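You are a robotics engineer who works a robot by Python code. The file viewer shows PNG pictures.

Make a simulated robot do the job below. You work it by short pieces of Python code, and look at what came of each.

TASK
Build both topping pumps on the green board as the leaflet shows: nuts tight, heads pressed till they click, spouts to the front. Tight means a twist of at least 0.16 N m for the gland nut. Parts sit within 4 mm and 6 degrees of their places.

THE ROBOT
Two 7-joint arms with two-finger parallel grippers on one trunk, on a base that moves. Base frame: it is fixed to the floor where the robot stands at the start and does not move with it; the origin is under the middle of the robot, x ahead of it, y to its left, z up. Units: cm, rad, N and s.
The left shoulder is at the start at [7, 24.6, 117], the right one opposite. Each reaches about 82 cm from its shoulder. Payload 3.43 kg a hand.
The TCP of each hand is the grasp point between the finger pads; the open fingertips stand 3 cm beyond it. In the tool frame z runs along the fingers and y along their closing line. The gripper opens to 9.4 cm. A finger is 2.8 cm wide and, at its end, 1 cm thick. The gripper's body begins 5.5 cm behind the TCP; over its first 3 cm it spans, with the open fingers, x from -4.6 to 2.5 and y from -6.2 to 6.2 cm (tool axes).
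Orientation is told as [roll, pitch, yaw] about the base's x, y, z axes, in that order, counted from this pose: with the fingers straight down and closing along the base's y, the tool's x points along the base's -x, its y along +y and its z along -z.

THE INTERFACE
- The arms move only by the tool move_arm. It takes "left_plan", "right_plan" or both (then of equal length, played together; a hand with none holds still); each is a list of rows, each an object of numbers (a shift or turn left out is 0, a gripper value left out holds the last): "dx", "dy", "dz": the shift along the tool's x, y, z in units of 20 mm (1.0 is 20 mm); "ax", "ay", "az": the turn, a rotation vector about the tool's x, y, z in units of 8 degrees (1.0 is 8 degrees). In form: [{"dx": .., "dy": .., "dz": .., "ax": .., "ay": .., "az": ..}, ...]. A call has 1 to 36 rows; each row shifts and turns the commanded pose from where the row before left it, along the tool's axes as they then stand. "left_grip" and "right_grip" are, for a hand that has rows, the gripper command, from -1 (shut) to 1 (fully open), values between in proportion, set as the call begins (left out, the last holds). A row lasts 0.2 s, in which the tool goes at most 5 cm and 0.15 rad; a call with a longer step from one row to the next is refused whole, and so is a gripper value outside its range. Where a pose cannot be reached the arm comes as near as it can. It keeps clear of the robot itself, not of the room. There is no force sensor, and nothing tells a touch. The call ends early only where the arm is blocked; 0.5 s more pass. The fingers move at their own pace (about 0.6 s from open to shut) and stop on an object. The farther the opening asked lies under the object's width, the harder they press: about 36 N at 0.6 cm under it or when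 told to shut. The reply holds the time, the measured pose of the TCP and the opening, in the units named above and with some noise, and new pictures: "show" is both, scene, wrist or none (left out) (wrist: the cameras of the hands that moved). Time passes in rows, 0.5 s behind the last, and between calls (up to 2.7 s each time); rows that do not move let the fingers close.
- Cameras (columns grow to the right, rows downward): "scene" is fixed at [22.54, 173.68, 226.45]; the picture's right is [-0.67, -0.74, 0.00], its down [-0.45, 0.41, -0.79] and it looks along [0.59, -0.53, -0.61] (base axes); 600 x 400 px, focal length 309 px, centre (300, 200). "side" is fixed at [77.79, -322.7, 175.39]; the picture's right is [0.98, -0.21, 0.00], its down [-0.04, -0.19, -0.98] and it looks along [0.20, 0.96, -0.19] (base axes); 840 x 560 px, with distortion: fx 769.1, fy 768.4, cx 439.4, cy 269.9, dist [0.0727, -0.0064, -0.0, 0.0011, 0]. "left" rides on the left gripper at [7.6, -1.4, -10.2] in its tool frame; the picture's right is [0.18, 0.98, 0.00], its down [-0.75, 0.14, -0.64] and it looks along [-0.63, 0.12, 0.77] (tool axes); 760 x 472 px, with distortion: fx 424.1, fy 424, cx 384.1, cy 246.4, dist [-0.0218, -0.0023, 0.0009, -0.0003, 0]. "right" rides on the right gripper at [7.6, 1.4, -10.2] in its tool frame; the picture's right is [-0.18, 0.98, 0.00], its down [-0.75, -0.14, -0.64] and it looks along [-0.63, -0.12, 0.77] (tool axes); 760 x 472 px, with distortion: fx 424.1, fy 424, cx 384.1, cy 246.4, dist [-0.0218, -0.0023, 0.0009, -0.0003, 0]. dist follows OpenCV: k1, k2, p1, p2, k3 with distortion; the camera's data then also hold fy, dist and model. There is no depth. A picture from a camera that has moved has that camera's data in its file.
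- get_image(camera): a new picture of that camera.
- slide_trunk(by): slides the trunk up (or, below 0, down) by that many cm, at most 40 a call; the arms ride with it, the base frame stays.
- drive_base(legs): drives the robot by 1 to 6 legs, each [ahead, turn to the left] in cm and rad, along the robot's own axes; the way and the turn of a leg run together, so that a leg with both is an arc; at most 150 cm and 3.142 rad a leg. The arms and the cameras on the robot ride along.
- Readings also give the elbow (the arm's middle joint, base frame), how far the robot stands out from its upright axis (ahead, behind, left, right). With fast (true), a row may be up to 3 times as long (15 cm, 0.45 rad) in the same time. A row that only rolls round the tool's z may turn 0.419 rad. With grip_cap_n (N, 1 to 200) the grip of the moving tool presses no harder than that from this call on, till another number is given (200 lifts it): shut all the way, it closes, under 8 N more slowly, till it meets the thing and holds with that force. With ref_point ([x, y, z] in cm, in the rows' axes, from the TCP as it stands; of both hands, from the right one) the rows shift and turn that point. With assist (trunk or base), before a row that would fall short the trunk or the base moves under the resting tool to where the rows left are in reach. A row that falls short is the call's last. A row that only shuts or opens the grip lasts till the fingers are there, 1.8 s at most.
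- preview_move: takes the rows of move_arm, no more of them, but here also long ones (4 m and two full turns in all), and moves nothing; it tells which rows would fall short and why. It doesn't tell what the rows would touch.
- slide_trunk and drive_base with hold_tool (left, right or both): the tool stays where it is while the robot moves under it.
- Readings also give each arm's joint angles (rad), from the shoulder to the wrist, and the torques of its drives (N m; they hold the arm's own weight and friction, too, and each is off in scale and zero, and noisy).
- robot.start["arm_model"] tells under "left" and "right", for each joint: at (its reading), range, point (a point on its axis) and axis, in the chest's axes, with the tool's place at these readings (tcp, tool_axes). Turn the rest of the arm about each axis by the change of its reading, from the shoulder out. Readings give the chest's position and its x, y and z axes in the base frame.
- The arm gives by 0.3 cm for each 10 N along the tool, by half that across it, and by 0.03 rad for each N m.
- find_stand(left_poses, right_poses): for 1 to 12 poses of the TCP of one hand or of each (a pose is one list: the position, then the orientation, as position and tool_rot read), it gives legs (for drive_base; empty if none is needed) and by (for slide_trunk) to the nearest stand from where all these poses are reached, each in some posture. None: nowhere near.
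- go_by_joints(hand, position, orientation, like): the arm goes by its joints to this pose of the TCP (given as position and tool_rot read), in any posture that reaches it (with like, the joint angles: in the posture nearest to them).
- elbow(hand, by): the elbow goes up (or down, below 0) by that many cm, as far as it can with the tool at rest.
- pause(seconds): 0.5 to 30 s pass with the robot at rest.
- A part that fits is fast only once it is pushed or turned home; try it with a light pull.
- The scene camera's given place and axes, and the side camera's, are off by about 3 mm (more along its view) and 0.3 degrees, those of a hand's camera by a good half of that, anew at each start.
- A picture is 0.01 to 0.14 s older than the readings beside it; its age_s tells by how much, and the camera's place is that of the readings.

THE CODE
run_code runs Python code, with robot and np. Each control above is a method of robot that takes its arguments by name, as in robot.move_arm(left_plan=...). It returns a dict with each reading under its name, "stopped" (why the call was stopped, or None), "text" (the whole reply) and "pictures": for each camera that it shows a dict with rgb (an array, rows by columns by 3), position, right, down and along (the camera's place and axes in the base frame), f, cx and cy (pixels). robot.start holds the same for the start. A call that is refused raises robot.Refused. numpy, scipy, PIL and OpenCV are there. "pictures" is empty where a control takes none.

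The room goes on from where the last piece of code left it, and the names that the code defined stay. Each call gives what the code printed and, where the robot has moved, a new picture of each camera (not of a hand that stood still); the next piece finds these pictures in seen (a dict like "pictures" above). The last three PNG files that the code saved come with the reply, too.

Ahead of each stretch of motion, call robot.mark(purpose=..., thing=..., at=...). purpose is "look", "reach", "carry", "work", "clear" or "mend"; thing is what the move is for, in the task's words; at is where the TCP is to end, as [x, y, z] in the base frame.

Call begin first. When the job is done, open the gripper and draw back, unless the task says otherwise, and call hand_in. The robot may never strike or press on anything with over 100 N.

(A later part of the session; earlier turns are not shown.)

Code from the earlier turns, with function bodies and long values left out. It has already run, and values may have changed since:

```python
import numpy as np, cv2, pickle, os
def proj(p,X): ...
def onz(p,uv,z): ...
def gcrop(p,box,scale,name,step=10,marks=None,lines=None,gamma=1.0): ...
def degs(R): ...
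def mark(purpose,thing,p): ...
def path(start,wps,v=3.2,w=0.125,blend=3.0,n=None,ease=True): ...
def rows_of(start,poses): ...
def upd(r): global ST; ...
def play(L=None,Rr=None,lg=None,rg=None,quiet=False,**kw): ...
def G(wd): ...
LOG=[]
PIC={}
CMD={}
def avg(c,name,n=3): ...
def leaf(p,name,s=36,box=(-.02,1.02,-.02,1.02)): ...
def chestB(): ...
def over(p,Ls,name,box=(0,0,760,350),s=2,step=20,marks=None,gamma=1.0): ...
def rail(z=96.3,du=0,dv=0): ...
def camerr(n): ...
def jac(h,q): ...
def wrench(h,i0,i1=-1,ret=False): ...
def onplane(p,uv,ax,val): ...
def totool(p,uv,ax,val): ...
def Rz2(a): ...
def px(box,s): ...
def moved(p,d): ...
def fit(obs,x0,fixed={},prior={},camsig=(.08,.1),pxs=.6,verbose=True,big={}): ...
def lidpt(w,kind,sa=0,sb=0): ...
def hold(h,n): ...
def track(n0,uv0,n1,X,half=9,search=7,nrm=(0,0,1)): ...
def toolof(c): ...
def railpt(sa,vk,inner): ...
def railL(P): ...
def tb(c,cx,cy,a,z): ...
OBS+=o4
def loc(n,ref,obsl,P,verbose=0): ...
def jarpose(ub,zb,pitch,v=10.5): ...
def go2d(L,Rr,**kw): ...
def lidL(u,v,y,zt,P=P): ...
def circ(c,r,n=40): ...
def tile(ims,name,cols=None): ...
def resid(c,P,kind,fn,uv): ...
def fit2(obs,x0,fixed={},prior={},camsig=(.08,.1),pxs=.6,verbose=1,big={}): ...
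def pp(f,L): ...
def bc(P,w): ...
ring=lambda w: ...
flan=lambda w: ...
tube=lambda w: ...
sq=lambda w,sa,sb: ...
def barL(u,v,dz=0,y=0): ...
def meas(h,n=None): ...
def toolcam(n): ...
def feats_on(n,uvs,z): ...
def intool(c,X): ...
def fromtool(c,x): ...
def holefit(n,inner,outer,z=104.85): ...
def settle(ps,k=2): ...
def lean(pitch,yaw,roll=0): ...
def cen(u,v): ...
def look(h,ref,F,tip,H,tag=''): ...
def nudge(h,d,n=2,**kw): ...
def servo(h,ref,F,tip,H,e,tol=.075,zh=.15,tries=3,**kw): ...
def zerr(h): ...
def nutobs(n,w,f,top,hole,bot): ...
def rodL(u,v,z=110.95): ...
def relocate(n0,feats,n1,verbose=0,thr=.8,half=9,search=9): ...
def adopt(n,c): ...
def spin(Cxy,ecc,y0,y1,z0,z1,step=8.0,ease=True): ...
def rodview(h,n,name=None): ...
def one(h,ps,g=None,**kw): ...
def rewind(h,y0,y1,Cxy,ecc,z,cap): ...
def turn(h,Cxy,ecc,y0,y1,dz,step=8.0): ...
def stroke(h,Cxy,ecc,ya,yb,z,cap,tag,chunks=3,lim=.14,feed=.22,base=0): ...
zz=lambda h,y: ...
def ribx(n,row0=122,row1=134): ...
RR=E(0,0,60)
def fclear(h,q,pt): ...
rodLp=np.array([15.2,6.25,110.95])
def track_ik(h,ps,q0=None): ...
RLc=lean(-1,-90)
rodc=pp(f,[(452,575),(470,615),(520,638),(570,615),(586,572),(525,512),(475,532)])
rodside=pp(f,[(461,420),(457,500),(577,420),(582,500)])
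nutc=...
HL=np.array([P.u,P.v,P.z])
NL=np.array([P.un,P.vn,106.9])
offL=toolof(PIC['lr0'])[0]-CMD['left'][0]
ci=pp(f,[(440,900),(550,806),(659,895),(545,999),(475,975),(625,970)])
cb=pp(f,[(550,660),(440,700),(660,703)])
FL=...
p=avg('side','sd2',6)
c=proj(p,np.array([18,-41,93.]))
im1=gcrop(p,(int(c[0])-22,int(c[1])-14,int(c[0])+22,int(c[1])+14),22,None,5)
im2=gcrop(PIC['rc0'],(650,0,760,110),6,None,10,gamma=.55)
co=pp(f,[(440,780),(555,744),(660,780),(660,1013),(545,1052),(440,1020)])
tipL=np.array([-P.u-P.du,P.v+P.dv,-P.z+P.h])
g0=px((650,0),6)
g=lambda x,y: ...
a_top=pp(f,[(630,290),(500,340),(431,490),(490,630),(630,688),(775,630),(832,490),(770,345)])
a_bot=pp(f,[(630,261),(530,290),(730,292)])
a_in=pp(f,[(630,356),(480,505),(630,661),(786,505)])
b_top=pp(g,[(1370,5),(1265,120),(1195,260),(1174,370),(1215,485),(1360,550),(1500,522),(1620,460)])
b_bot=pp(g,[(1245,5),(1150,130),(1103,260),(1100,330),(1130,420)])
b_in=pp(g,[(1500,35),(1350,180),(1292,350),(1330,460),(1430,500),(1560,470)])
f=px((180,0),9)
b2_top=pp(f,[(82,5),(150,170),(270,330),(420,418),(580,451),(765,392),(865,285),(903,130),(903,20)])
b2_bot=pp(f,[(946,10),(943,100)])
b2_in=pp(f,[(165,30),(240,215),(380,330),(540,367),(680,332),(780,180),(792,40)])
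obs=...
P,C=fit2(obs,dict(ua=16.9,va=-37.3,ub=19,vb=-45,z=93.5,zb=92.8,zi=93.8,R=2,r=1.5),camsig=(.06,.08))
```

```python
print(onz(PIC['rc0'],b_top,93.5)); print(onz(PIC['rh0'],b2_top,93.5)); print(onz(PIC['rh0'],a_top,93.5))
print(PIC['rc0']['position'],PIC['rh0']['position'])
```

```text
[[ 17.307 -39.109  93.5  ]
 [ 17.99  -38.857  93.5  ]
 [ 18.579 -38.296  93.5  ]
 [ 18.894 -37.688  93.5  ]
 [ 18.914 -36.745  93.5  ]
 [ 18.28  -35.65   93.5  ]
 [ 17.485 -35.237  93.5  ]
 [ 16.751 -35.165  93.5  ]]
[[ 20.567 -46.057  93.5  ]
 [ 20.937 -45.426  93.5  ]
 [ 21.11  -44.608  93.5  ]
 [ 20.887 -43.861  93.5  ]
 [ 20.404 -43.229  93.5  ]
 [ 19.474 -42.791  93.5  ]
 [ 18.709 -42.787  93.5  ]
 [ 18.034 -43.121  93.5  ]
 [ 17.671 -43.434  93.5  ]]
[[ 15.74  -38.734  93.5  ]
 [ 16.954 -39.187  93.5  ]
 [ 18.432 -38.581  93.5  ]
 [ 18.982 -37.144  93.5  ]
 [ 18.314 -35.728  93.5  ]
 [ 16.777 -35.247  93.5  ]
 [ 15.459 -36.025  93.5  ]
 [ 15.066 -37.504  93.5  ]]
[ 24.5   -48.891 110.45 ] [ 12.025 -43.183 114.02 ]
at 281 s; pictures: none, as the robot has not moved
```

```python
obs=[]
for n,t,b,i,uu,vv in(('rh0',a_top,a_bot,a_in,'ua','va'),('rc0',b_top,b_bot,b_in,'ua','va'),('rh0',b2_top,b2_bot,b2_in,'ub','vb')):
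    obs+=[(n,'circ',(lambda uu,vv:lambda P:((getattr(P,uu),getattr(P,vv),P.z),P.R))(uu,vv),t),
          (n,'circ',(lambda uu,vv:lambda P:((getattr(P,uu),getattr(P,vv),P.zb),P.R))(uu,vv),b),
          (n,'circ',(lambda uu,vv:lambda P:((getattr(P,uu),getattr(P,vv),P.zi),P.r))(uu,vv),i)]
P,C=fit2(obs,dict(ua=16.9,va=-37.3,ub=19,vb=-45,z=93.5,zb=92.8,zi=93.8,R=2,r=1.5),camsig=(.06,.08))
HD=P
def headL(u,v,z0): return [circ((u,v,z0+HD.z-91.35),HD.R),circ((u,v,z0+HD.zb-91.35),HD.R),circ((u,v,z0+HD.zi-91.35),HD.r),circ((u,v,z0),1.0)]
over(PIC['sd2'],headL(P.ua,P.va,91.35)+headL(P.ub,P.vb,91.35),'a.png',box=(283,316,317,340),s=30,step=5)
leaf(PIC['lf1'],'b.png',s=60,box=(.4,1.02,.35,1.02))
leaf(PIC['lf1'],'c.png',s=60,box=(0,.6,.6,1.02))
```

```text
ua=17.02(0.05) va=-37.23(0.07) ub=19.13(0.05) vb=-44.73(0.05) z=93.57(0.13) zb=92.61(0.14) zi=93.95(0.13) R=1.97(0.01) r=1.49(0.01)
max res px [0.3 0.6 0.5 0.4 0.6 0.5 0.6 0.1 1.1]
at 281 s; pictures: a.png, b.png, c.png
```

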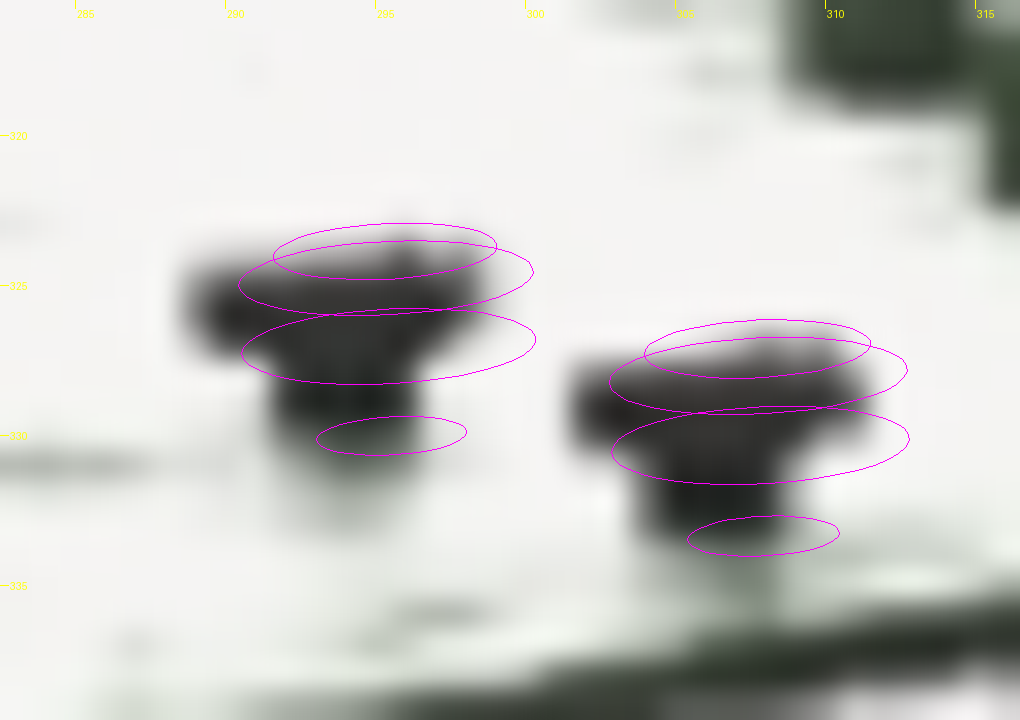

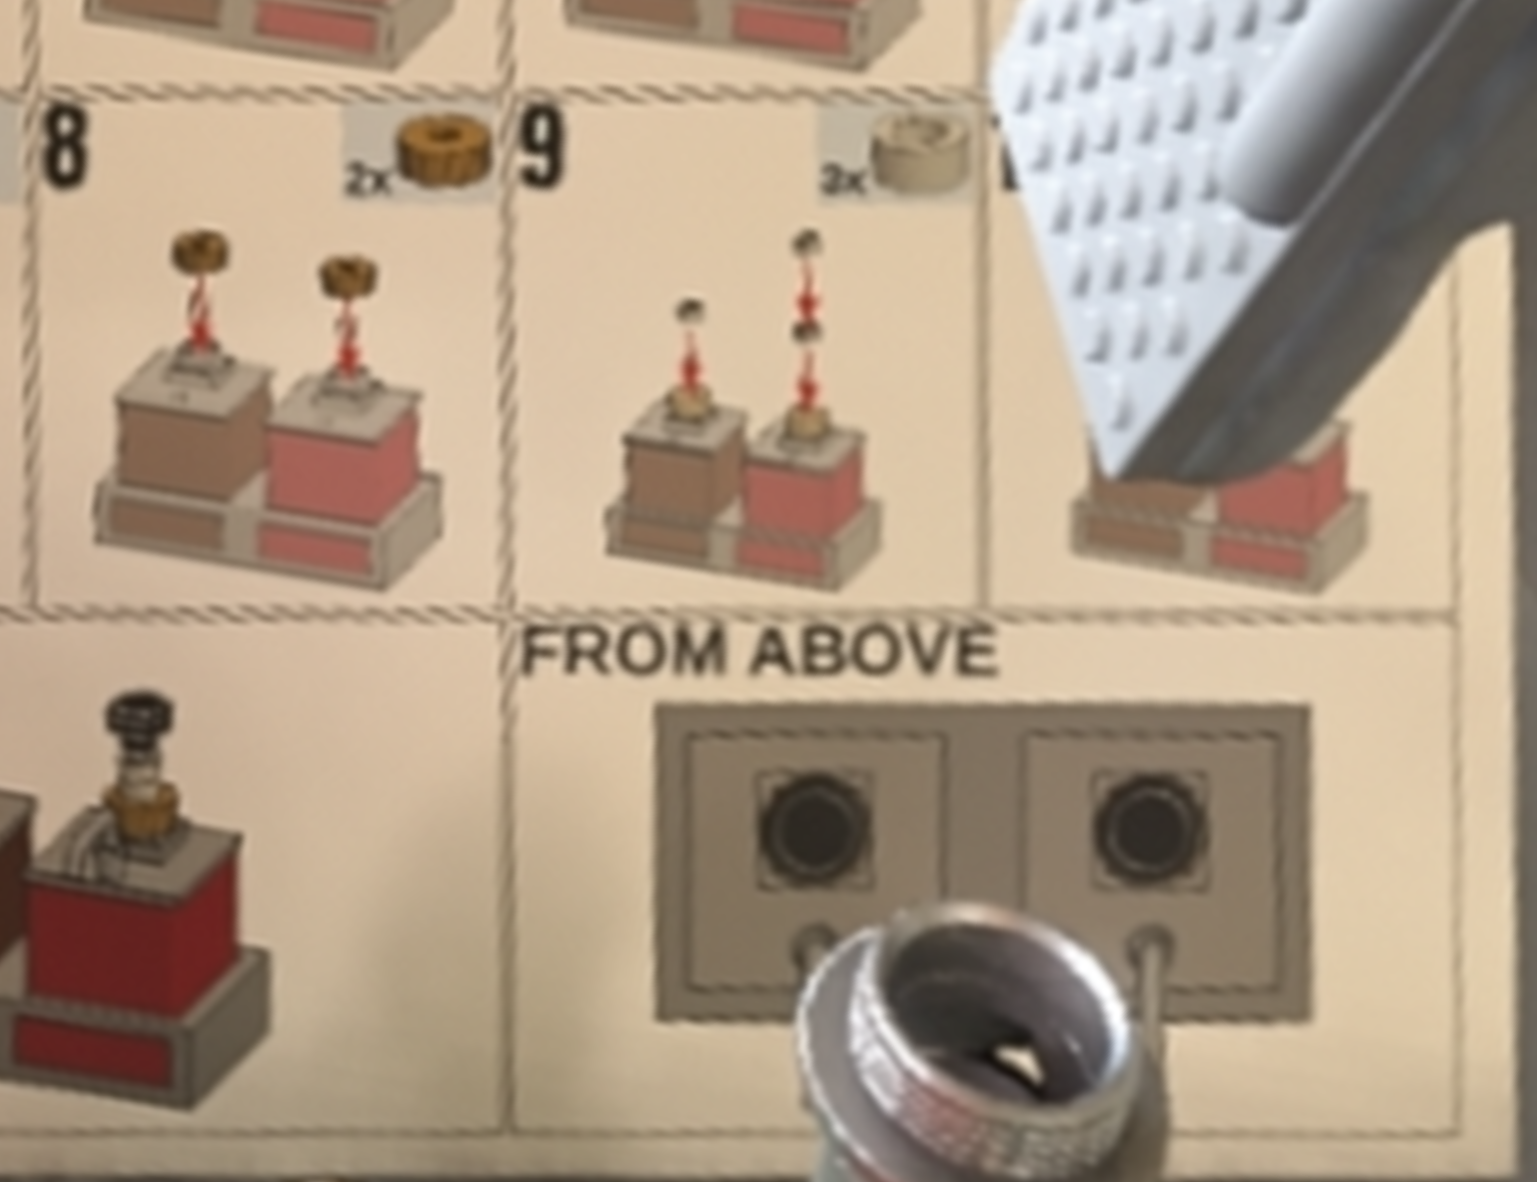

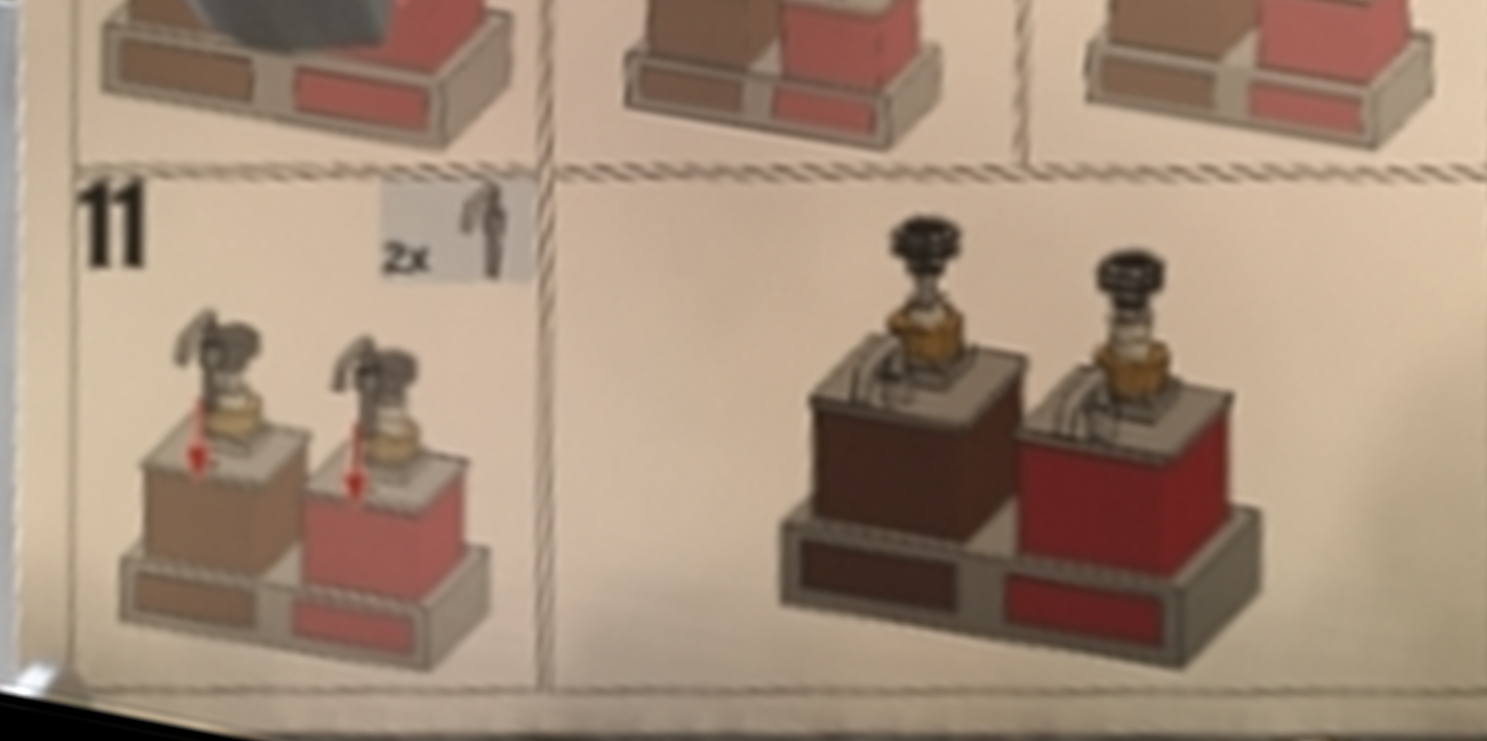

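```python
offR=toolof(PIC['rh0'])[0]-CMD['right'][0]
offR=.5*(offR+np.array([-.03,-.14,-.1]))
P,C=fit2([('rh0','circ',lambda P:((P.u,P.v,HD.z),P.R),a_top)],dict(u=17,v=-37,R=2),camsig=None)
rel=np.array([P.u,P.v])-toolof(PIC['rh0'])[0][:2]
gR=np.r_[CMD['right'][0][:2]+rel,95.05]-RR@np.array([.1,0,0]); print(gR)
tipL=np.array([.31,.135,3.32])
tgtL=HL+[0,0,.5]-RLc@tipL-offL; print(tgtL,offL)
psL=path(CMD['left'],[(np.r_[tgtL[:2],116],RLc),(tgtL,RLc)],v=1.0,blend=.5)
psR=path(CMD['right'],[(np.r_[gR[:2],98],RR),(gR,RR)],v=1.9,blend=1)
mark('carry','collar onto the chocolate rod; right hand round a head',tgtL)
play(L=psL,Rr=psR)
avg('left','lr1'); avg('right','rh1')
c=relocate('lr0',FL,'lr1',verbose=1,thr=.75); eL=fromtool(c,tipL)-HL; print('collar-rod',eL)
toolcam('rh1')
hz=-(toolof(PIC['rh1'])[0][2]-91.35); print(hz)
tile([over(c,rodL(*HL),None,box=(300,90,470,270),s=4,step=10),over(PIC['rh1T'],headL(-.1,0,hz),None,box=(280,90,500,270),s=4,step=10,gamma=.6)],'a.png')
```

```text
u=17.00(0.01) v=-37.24(0.01) R=1.97(0.01)
max res px [0.3]
[ 16.906 -37.149  95.05 ]
[ 15.067   5.826 114.74 ] [-0.109  0.087  0.059]
left p [ 15.04   5.76 114.62] rpy [  1.2   0.1 -89.8] w 2.25 err [-0.03 -0.07 -0.12] [ 0.1 -0.2  0.2] 
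   q [2.332, 0.304, 1.082, 1.506, -0.321, -1.737, -0.07] tq [16.13, 1.07, 6.46, -5.48, -0.14, 0.04, -0.1]
right p [ 16.89 -37.15  95.07] rpy [ 0.1  0.1 60. ] w 6.37 err [-0.02  0.    0.02] [-0.   0.1 -0. ] 
   q [2.251, 1.049, 0.613, 1.686, -0.864, -1.433, -0.199] tq [9.72, -2.98, 6.89, -2.53, -0.07, 0.07, -0.02]
tracked 9 of 10 [0.5 0.6 0.5 0.2 0.2 0.2 0.2 0.  0.3]
collar-rod [ 0.027 -0.11   0.407]
-3.5997150223284393
at 283 s; pictures: scene, right, left, side, a.png
```

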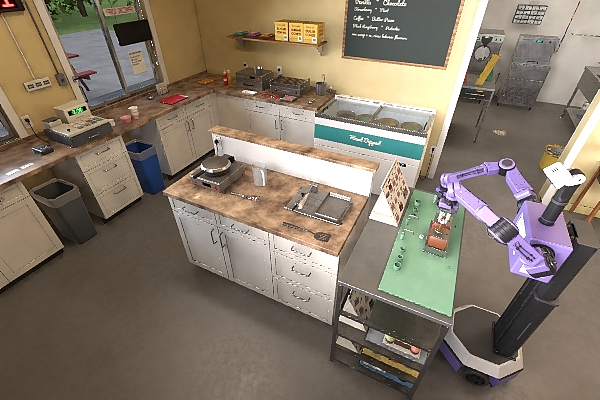

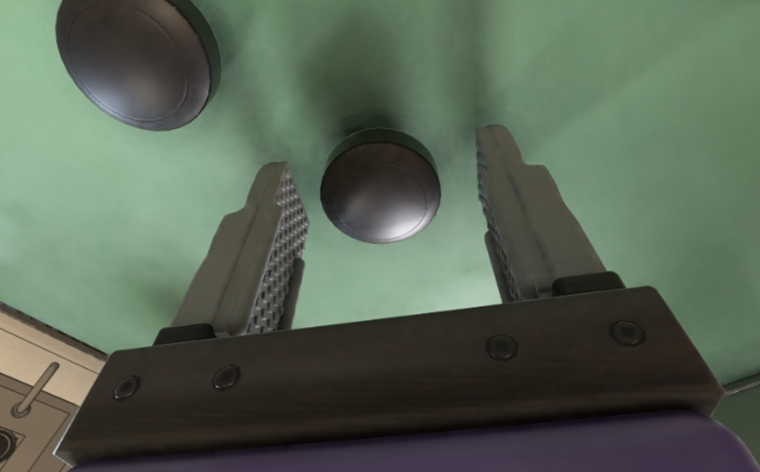

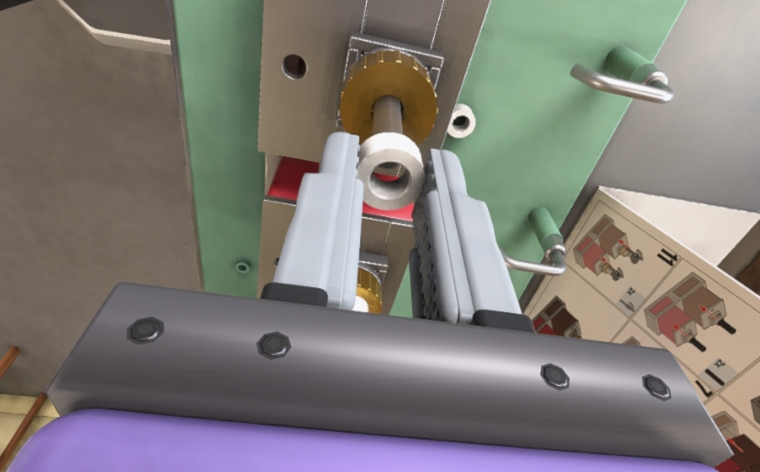

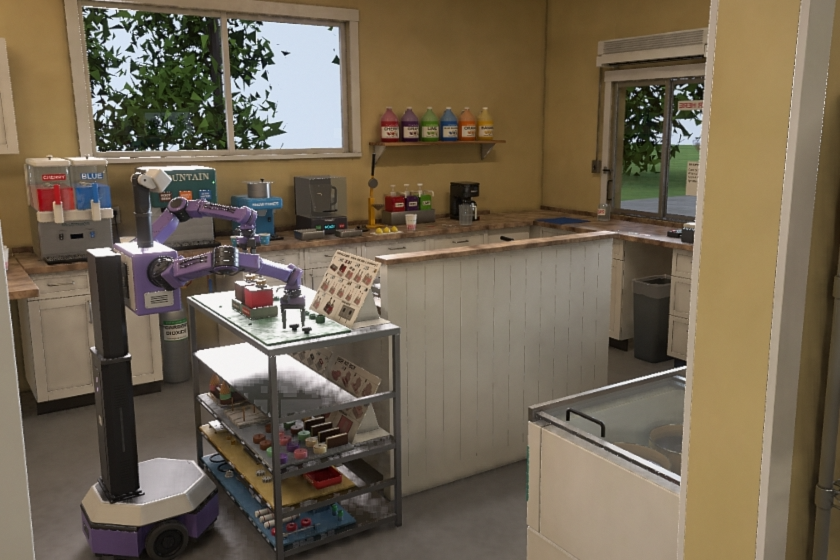

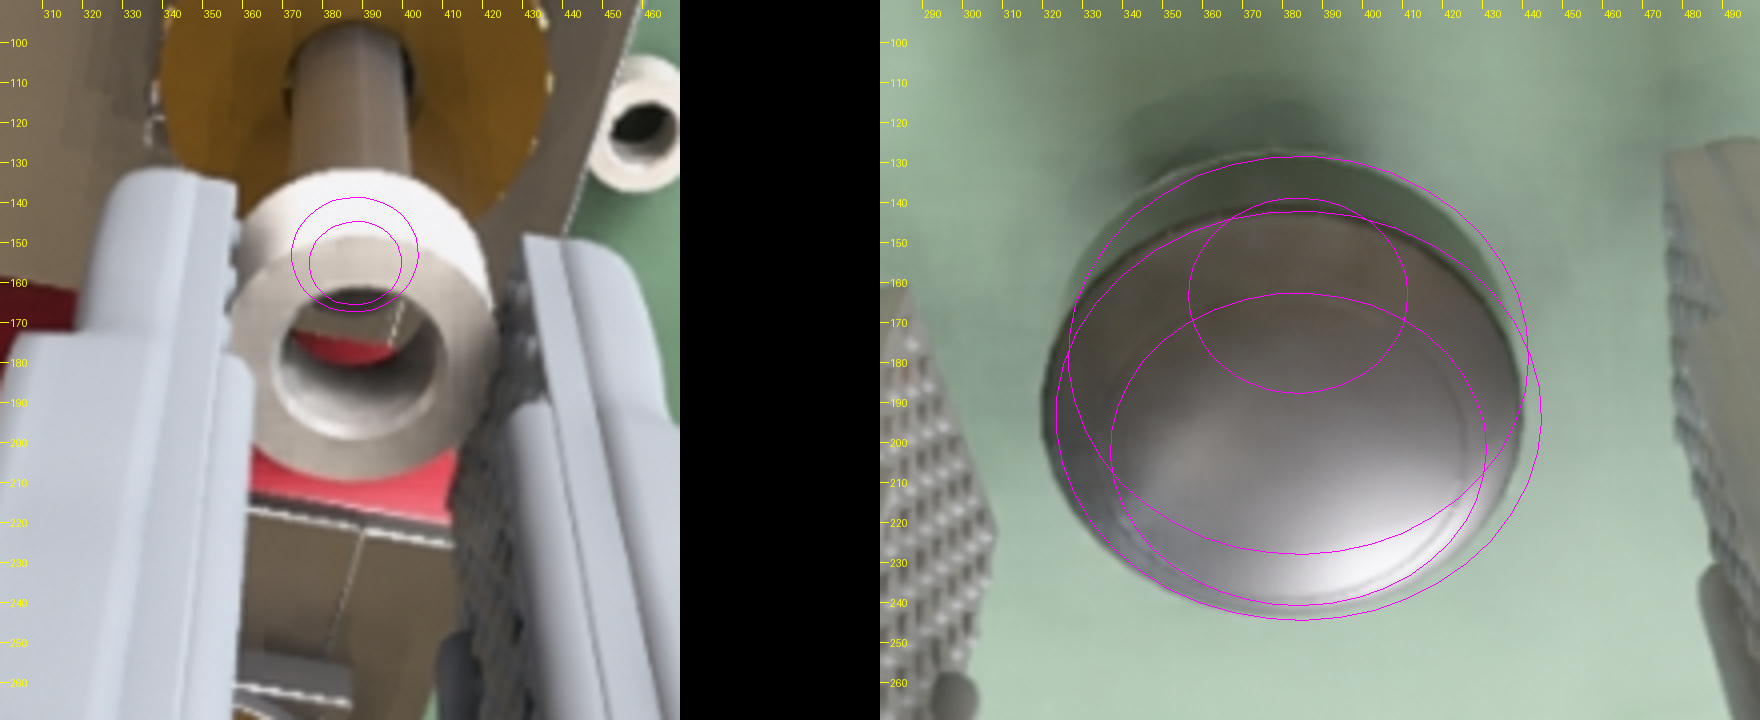

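```python
p0=CMD['left'][0].copy(); pa=p0+np.r_[-eL[:2],-.15]; p1=np.r_[pa[:2]+(NL-HL)[:2],p0[2]-(eL[2]+HL[2]-106.9)+.05]
psL=[(pa,RLc)]+path((pa,RLc),[(pa+[0,0,-1.1],RLc),(p1,RLc)],v=.8,blend=.5)
psR=path(CMD['right'],[(CMD['right'][0]+RR@np.array([0,-.12,0]),RR)],n=3)
mark('carry','collar down the chocolate rod',p1)
i0=len(LOG)-1
play(L=psL,Rr=psR)
avg('left','lr2'); avg('right','rh2'); wrench('left',i0); print(zerr('left'))
c=relocate('lr0',FL,'lr2',verbose=1,thr=.7); print('collar-nut',fromtool(c,tipL)-NL)
tile([gcrop(PIC['lr2'],(300,90,470,290),4,None,10),gcrop(PIC['rh2'],(280,90,500,290),4,None,10,gamma=.6)],'a.png')
# collar 1: posture check
C1=np.array([22.72,.56])
for yaw in(-180,-170):
  for pit in(8,10,12,15):
    R=lean(pit,yaw); g=np.r_[C1,91.85]-R@np.array([0,0,3.])
    ps=path(CMD['left'],[(np.r_[p1[:2],116],RLc),((24,2,116),lean(pit,yaw*.8)),(g-R@np.array([0,0,12.]),R),(g,R)],v=1.5)
    q,e=track_ik('left',ps)[-1]
    corner=g+R@np.array([-4.6,0,-5.5]); corner2=g+R@np.array([-4.6,0,-8.5])
    print(yaw,pit,np.round(g,1),q,round(e,3),round(fclear('left',q,rodLp)[0],1),np.round(corner,1),np.round(corner2,1))
```

```text
left p [ 15.28   5.92 110.37] rpy [  1.3   0.1 -89.8] w 2.25 err [ 0.12 -0.    0.07] [ 0.1 -0.3  0.2] 
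   q [2.265, 0.325, 1.068, 1.571, -0.435, -1.635, -0.077] tq [15.21, -0.17, 6.09, -4.74, -0.17, 0.2, -0.06]
right p [ 17.08 -37.21  95.  ] rpy [ 0.1  0.1 59.9] w 6.37 err [ 0.07 -0.   -0.05] [-0.   0.1 -0.1] 
   q [2.244, 1.044, 0.614, 1.674, -0.86, -1.428, -0.208] tq [9.94, -3.32, 6.94, -2.69, 0.0, 0.02, 0.01]
left dtq [-0.92 -1.24 -0.37  0.74 -0.03  0.16  0.04] F [0.1 2.  2.9] M [-0.23  0.17 -0.04]
[0.053 0.062 0.079]
tracked 4 of 10 [0.  0.1 0.  0.1]
collar-nut [0.073 0.096 0.267]
-180 8 [23.1  0.6 94.8] [ 1.616  0.001  1.349  0.859 -0.7   -1.852 -1.736] 0.0 5.8 [ 19.3   0.6 100.9] [ 19.8   0.6 103.9]
-180 10 [23.2  0.6 94.8] [ 1.626 -0.036  1.304  0.787 -0.618 -1.876 -1.768] 0.0 5.9 [ 19.7   0.6 101. ] [ 20.2   0.6 104. ]
-180 12 [23.3  0.6 94.8] [ 1.828 -0.213  0.677  0.706  0.002 -1.699 -2.035] 0.0 6.9 [ 20.    0.6 101.1] [ 20.6   0.6 104.1]
-180 15 [23.5  0.6 94.7] [ 1.749 -0.247  0.7    0.553  0.054 -1.848 -2.002] 0.0 6.3 [ 20.5   0.6 101.3] [ 21.3   0.6 104.1]
-170 8 [23.1  0.6 94.8] [ 1.639 -0.005  1.302  0.859 -0.664 -1.825 -1.58 ] 0.0 5.9 [ 19.4  -0.2 100.9] [ 19.8  -0.2 103.9]
-170 10 [23.2  0.6 94.8] [ 1.646 -0.042  1.259  0.787 -0.582 -1.852 -1.611] 0.0 6.0 [ 19.7  -0.2 101. ] [ 20.3  -0.2 104. ]
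-170 12 [23.3  0.6 94.8] [ 1.828 -0.213  0.678  0.706  0.001 -1.699 -1.86 ] 0.0 6.9 [ 20.1  -0.2 101.1] [ 20.7  -0.2 104. ]
-170 15 [23.5  0.6 94.7] [ 1.749 -0.247  0.701  0.553  0.054 -1.848 -1.827] 0.0 6.3 [ 20.5  -0.2 101.2] [ 21.3  -0.2 104.1]
at 285 s; pictures: scene, left, side, a.png
```

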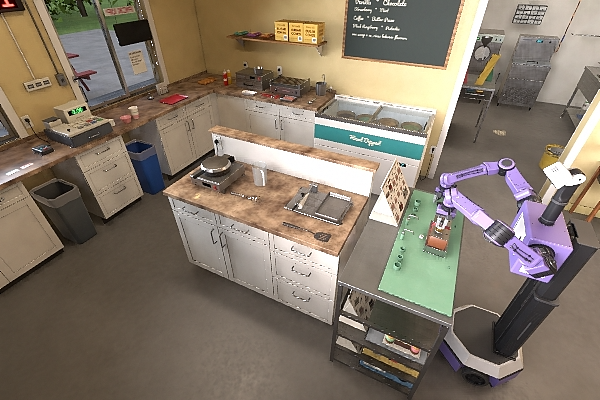

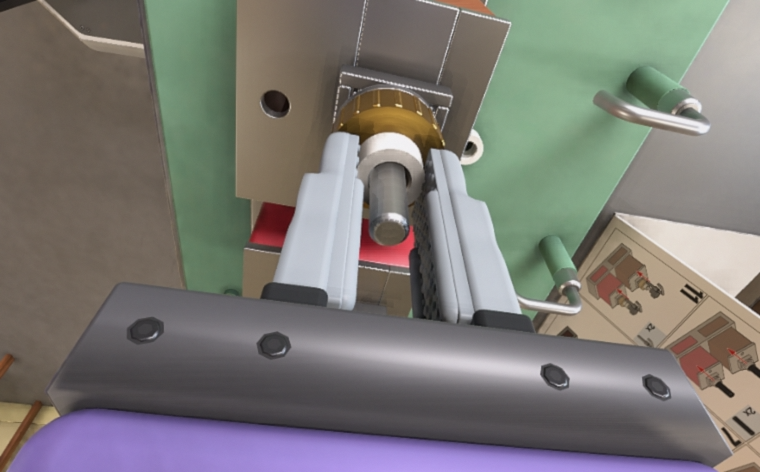

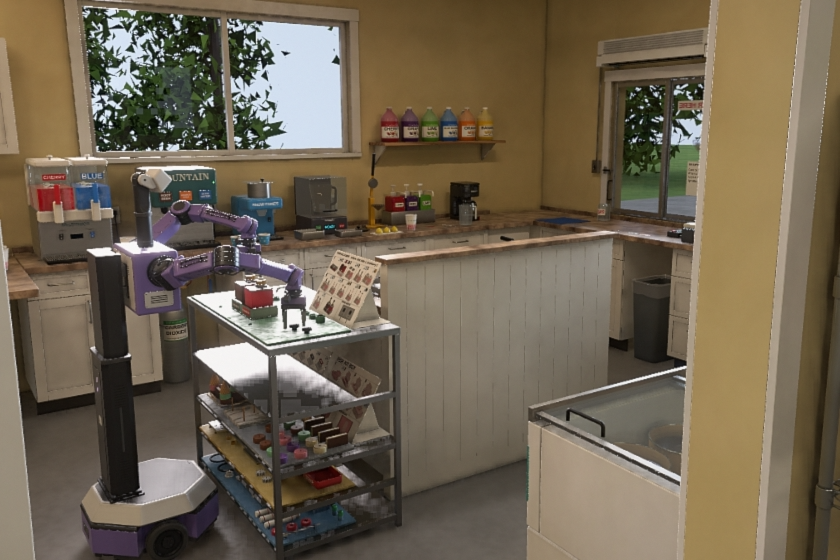

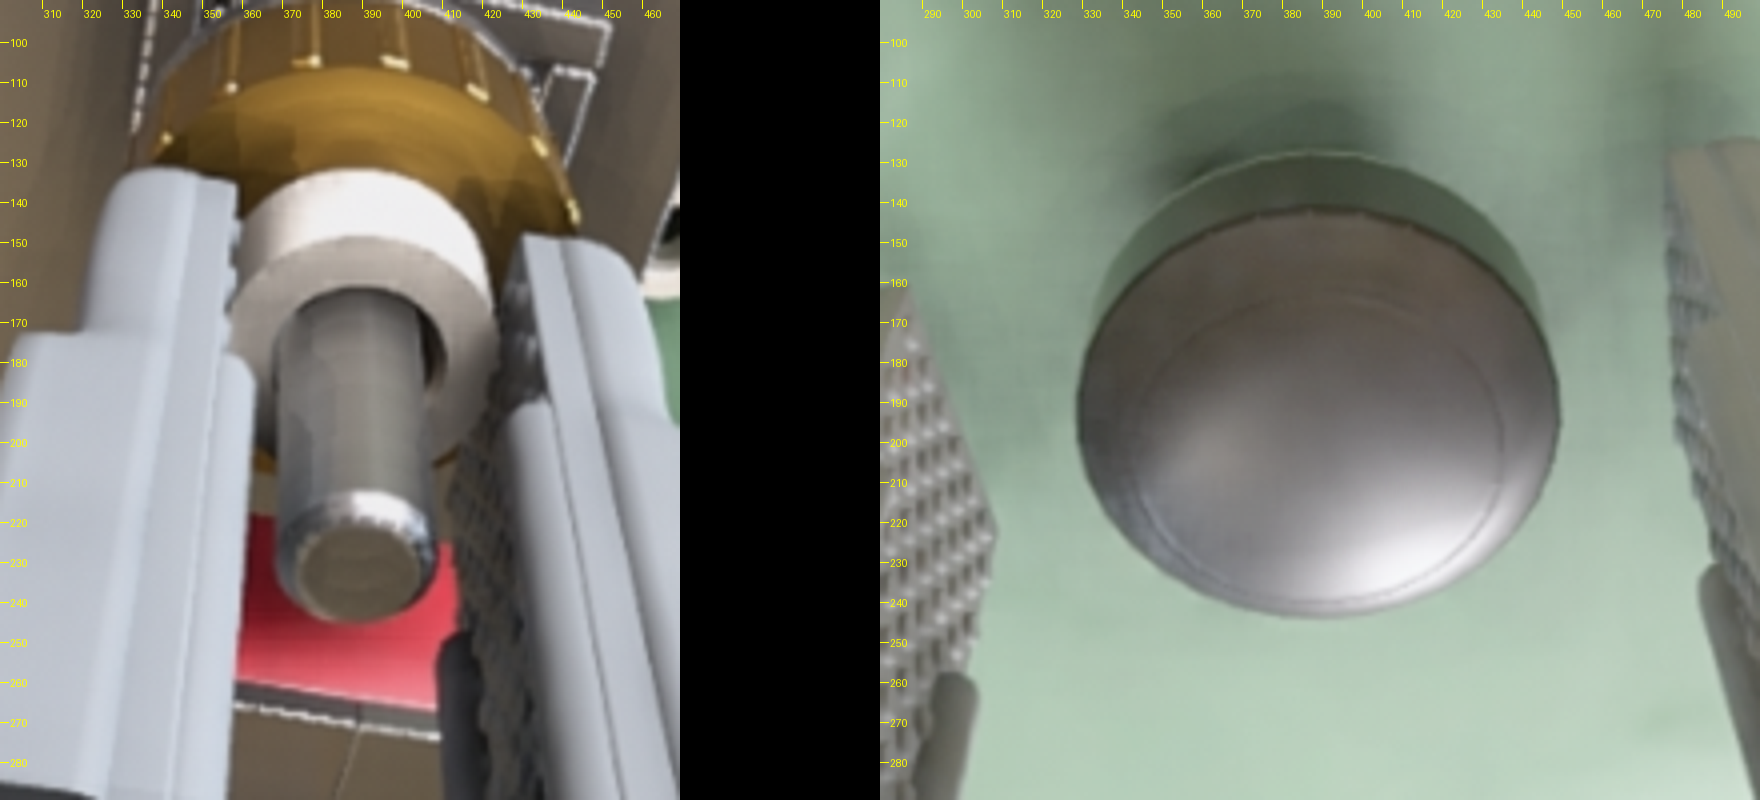

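```python
R1=lean(12,-179.5); g1=np.r_[C1,91.83]-R1@np.array([0,.12,3.])
hov1=g1-R1@np.array([0,0,7.])
pL=CMD['left'][0]
psL=[CMD['left']]*2+path(CMD['left'],[(np.r_[pL[:2],116.2],RLc),((25.5,1.5,115),lean(8,-155)),(g1-R1@np.array([0,0,13.]),R1),(hov1,R1)],v=2.6,w=.135,blend=[1.6,4,2])
print(len(psL))
for (a,R),(q,e) in zip(psL,track_ik('left',psL)): print(np.round(a,1),np.round(degs(R)),round(fclear('left',q,rodLp)[0],1))
t=robot.preview_move(left_plan=rows_of(CMD['left'],psL))['text'][:800]; print(t)
if 'every row' in t:
    mark('reach','last collar (for strawberry); right hand grips a head',hov1)
    play(L=psL,Rr=[CMD['right']],lg=G(4.2),rg=-1,grip_cap_n=200)
    avg('left','lc3'); avg('right','rh3'); meas('left','lc3'); print(fclear('left',ST['left_joint angles'],rodLp))
    tile([over(PIC['lc3'],[circ((*C1,92.5),1.2),circ((*C1,92.5),.7)],None,box=(335,70,435,170),s=8,step=10),gcrop(PIC['rh3'],(300,100,470,260),5,None,10,gamma=.6)],'a.png')
```

```text
21
[ 15.2   5.9 110.3] [  1.   0. -90.] 18.4
[ 15.2   5.9 110.3] [  1.   0. -90.] 18.4
[ 15.2   5.9 111.2] [  1.   0. -90.] 19.2
[ 15.2   5.9 113. ] [  1.   0. -90.] 21.1
[ 15.2   5.9 115.3] [  1.  -0. -90.] 23.4
[ 16.    5.6 116.1] [  0.  -0. -95.] 24.2
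[ 17.1   5.1 116. ] [  -0.   -1. -102.] 24.1
[ 18.3   4.6 115.8] [  -1.   -2. -110.] 24.0
[ 19.4   4.1 115.7] [  -2.   -2. -117.] 23.7
[ 20.6   3.6 115.6] [  -2.   -3. -124.] 23.4
[ 21.7   3.1 115.4] [  -3.   -4. -131.] 22.9
[ 22.9   2.6 115.3] [  -3.   -5. -138.] 22.3
[ 24.    2.1 115.1] [  -3.   -6. -146.] 21.3
[ 24.9   1.7 114.4] [  -3.   -7. -153.] 19.6
[ 25.5   1.4 113.1] [  -3.   -8. -160.] 17.6
[ 25.8   1.1 111.2] [  -2.  -10. -167.] 16.2
[ 25.9   0.8 108.9] [  -1.  -11. -175.] 14.3
[ 25.8   0.7 106.6] [  -0.  -12. -179.] 12.7
[ 25.4   0.7 104.3] [  -0.  -12. -179.] 10.6
[ 25.    0.7 102.5] [  -0.  -12. -179.] 9.3
[ 24.8   0.7 101.6] [  -0.  -12. -179.] 8.7
left hand would fall short: row 16 (row 16: the arm is stretched; short by 0.9 cm and 0.07 rad; another posture of the arm reaches the last pose; with assist the robot looks for a place from which the rows are in reach)
at 285 s; pictures: scene, side
```

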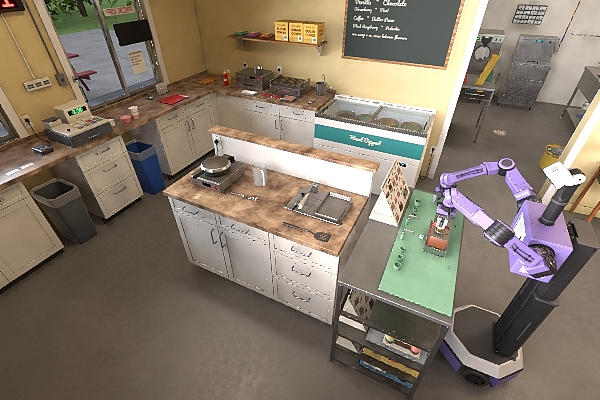

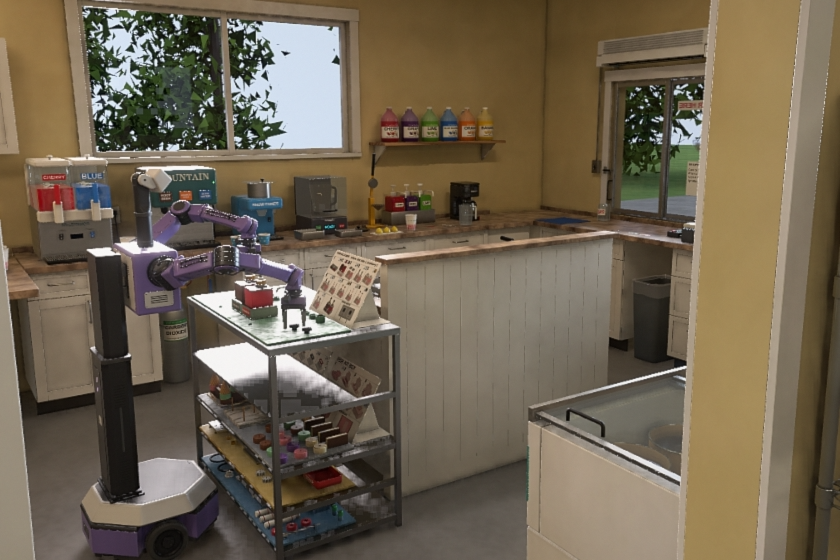

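```python
open('lib14.py','w').write('''
def boxpts(x0,x1,y0,y1,z0,z1,s=.5):
    g=lambda a,b:np.linspace(a,b,max(2,int(abs(b-a)/s)+1))
    X=np.stack(np.meshgrid(g(x0,x1),g(y0,y1),g(z0,z1),indexing='ij'),-1)
    m=np.zeros(X.shape[:3],bool); m[[0,-1]]=1; m[:,[0,-1]]=1; m[:,:,[0,-1]]=1
    return X[m]
def handpts(h,w):
    sy=-1 if h=='left' else 1
    return dict(body=boxpts(-4.6,2.5,-6.2,6.2,-12,-5.5),cam=boxpts(5,10.3,sy*1.4-2.6,sy*1.4+2.6,-13,-7.8),
      fing=np.vstack([boxpts(-1.4,1.4,s*w/2,s*(w/2+1.0),1.2,3,.3) for s in(1,-1)]+[boxpts(-1.4,1.4,s*w/2,s*(w/2+1.7),-5.5,1.2,.3) for s in(1,-1)]))
def dbox(X,lo,hi): return np.linalg.norm(np.maximum(0,np.maximum(np.array(lo)-X,X-np.array(hi))),axis=1)
def dcyl(X,c,r,z0,z1): return np.hypot(np.maximum(0,np.linalg.norm(X[:,:2]-c,axis=1)-r),np.maximum(0,np.maximum(z0-X[:,2],X[:,2]-z1)))
def dseg(X,a,b,r):
    a=np.array(a,float);b=np.array(b,float);t=np.clip((X-a)@(b-a)/((b-a)@(b-a)),0,1); return np.linalg.norm(X-a-t[:,None]*(b-a),axis=1)-r
def dspout(X,u,v,z):
    return np.min([dseg(X,(u,v,z),(u,v,z+3.8),.4),dseg(X,(u,v,z+3.8),(u-5.1,v,z+3.8),.4),dseg(X,(u-5.1,v,z+3.8),(u-5.95,v,z+2.2),.4),dcyl(X,(u,v),.75,z,z+1.45)],0)
def clear(h,ps,w,skip=()):
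    H=handpts(h,w); out={}
    for i,(p,R) in enumerate(ps):
        for k,Q in H.items():
            X=p+Q@R.T
            for o,fn in OBS.items():
                if o in skip or (k,o) in skip: continue
                d=fn(X).min()
                if d<out.get((k,o),(1e9,))[0]: out[(k,o)]=(round(float(d),2),i)
    print(h,sorted([(v,k) for k,v in out.items() if v[0]<2.5]))
''')
exec(open('lib14.py').read())
OBS=dict(lids=lambda X:dbox(X,(9.2,-11.3,91),(19.1,11.2,103.9)),rail=lambda X:dbox(X,(8,-12.8,91),(20.3,12.8,96.5)),
 nutL=lambda X:dcyl(X,(15.25,6.2),2.9,103,106.9),nutR=lambda X:dcyl(X,(15.25,-6.4),2.9,103,106.9),
 rodL=lambda X:dcyl(X,(15.25,6.2),.6,103,111),rodR=lambda X:dcyl(X,(15.25,-6.4),.6,103,111),
 spL=lambda X:np.minimum(dspout(X,33.45,7.2,95.5),dcyl(X,(33.45,7.2),.95,91,95.5)),spR=lambda X:np.minimum(dspout(X,33.45,-7.4,95.5),dcyl(X,(33.45,-7.4),.95,91,95.5)),
 leaflet=lambda X:np.where((X[:,1]<-3.5)&(X[:,1]>-45.6)&(X[:,2]<117),(38.3+(X[:,2]-91.3)*14.4/25.6-X[:,0])*.87,99))
hov1=g1+[.9,0,6.5]
psL=[CMD['left']]*2+path(CMD['left'],[(np.r_[pL[:2],116.2],RLc),((23.3,1.5,114),lean(4,-145)),(g1+[1.0,0,10.5],R1),(hov1,R1)],v=2.6,w=.135,blend=[1.6,4,2])
ps2=path(psL[-1],[(g1,R1)],v=1.5)
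clear('left',psL[4:]+ps2,4.2)
print([round(fclear('left',q,rodLp)[0],1) for q,e in track_ik('left',psL+ps2)])
t=robot.preview_move(left_plan=rows_of(CMD['left'],psL+ps2))['text'][:800]; print(len(psL),t)
```

```text
left [((0.83, 22), ('body', 'lids')), ((1.02, 22), ('fing', 'rail')), ((1.09, 22), ('body', 'spL')), ((1.4, 3), ('fing', 'rodL')), ((1.93, 22), ('body', 'spR')), ((2.05, 20), ('body', 'nutL')), ((2.22, 20), ('body', 'nutR')), ((2.22, 22), ('fing', 'lids')), ((2.36, 22), ('cam', 'spL'))]
[np.float64(18.4), np.float64(18.4), np.float64(19.2), np.float64(21.1), np.float64(23.4), np.float64(24.0), np.float64(23.8), np.float64(23.5), np.float64(23.2), np.float64(22.7), np.float64(22.2), np.float64(21.4), np.float64(20.2), np.float64(18.8), np.float64(17.1), np.float64(15.3), np.float64(13.5), np.float64(11.8), np.float64(10.5), np.float64(9.9), np.float64(9.6), np.float64(9.0), np.float64(8.1), np.float64(7.3), np.float64(6.5), np.float64(5.9), np.float64(5.7)]
20 every row is in reach
at 285 s; pictures: scene, side
```

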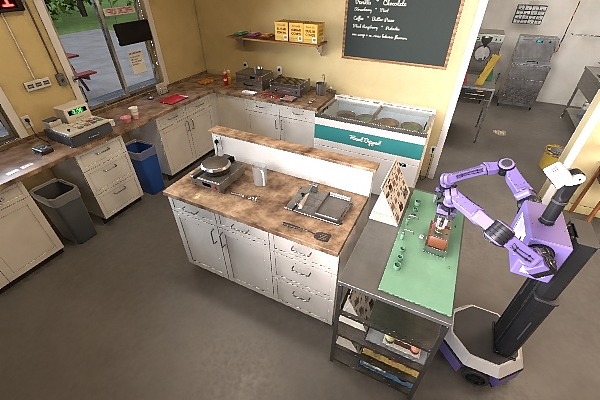

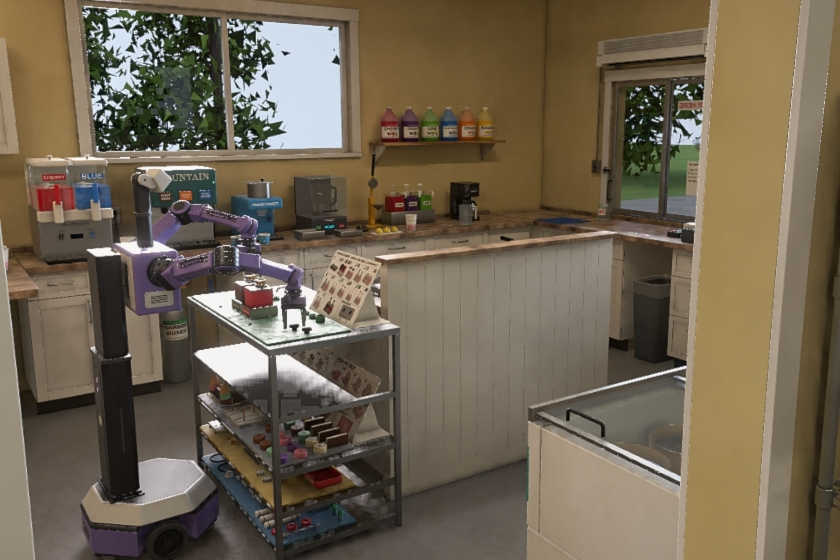

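```python
mark('reach','last collar (for strawberry); right hand grips a head',hov1)
play(L=psL,Rr=[CMD['right']],lg=G(4.2),rg=-1,grip_cap_n=200)
avg('left','lc3'); avg('right','rh3'); meas('left','lc3'); print(fclear('left',ST['left_joint angles'],rodLp))
print([round(float(fclear('left',q,rodLp)[0]),1) for q,e in track_ik('left',path(CMD['left'],[(g1,R1)],v=1.5))])
tile([over(PIC['lc3'],[circ((*C1,92.5),1.2),circ((*C1,92.5),.7)],None,box=(335,70,435,170),s=8,step=10),gcrop(PIC['rh3'],(300,100,470,260),5,None,10,gamma=.6)],'a.png')
```

```text
left p [ 24.2    0.68 101.1 ] rpy [  -0.3  -11.9 -179. ] w 4.18 err [-0.05  0.   -0.16] [ 0.2 -0.1  0.5] 
   q [1.674, -0.098, 1.417, 0.627, -0.51, -2.128, -1.679] tq [22.23, 0.9, 5.13, -1.41, 0.09, -0.02, -0.05]
right p [ 17.08 -37.35  94.89] rpy [ 0.1  0.1 59.9] w 3.84 err [ 0.07 -0.14 -0.16] [-0.   0.1 -0.1] 
   q [2.239, 1.042, 0.614, 1.67, -0.862, -1.422, -0.211] tq [10.32, -3.22, 6.96, -2.65, 0.02, -0.01, 0.01]
left read [-0.047  0.001 -0.165] fk [-0.106  0.106  0.028] cam [-0.11  -0.024  0.055]
(np.float64(9.990941314046236), array([  0.666,  20.177, 119.723]))
[9.6, 9.0, 8.1, 7.3, 6.5, 5.9, 5.7]
at 290 s; pictures: scene, right, left, side, a.png
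```

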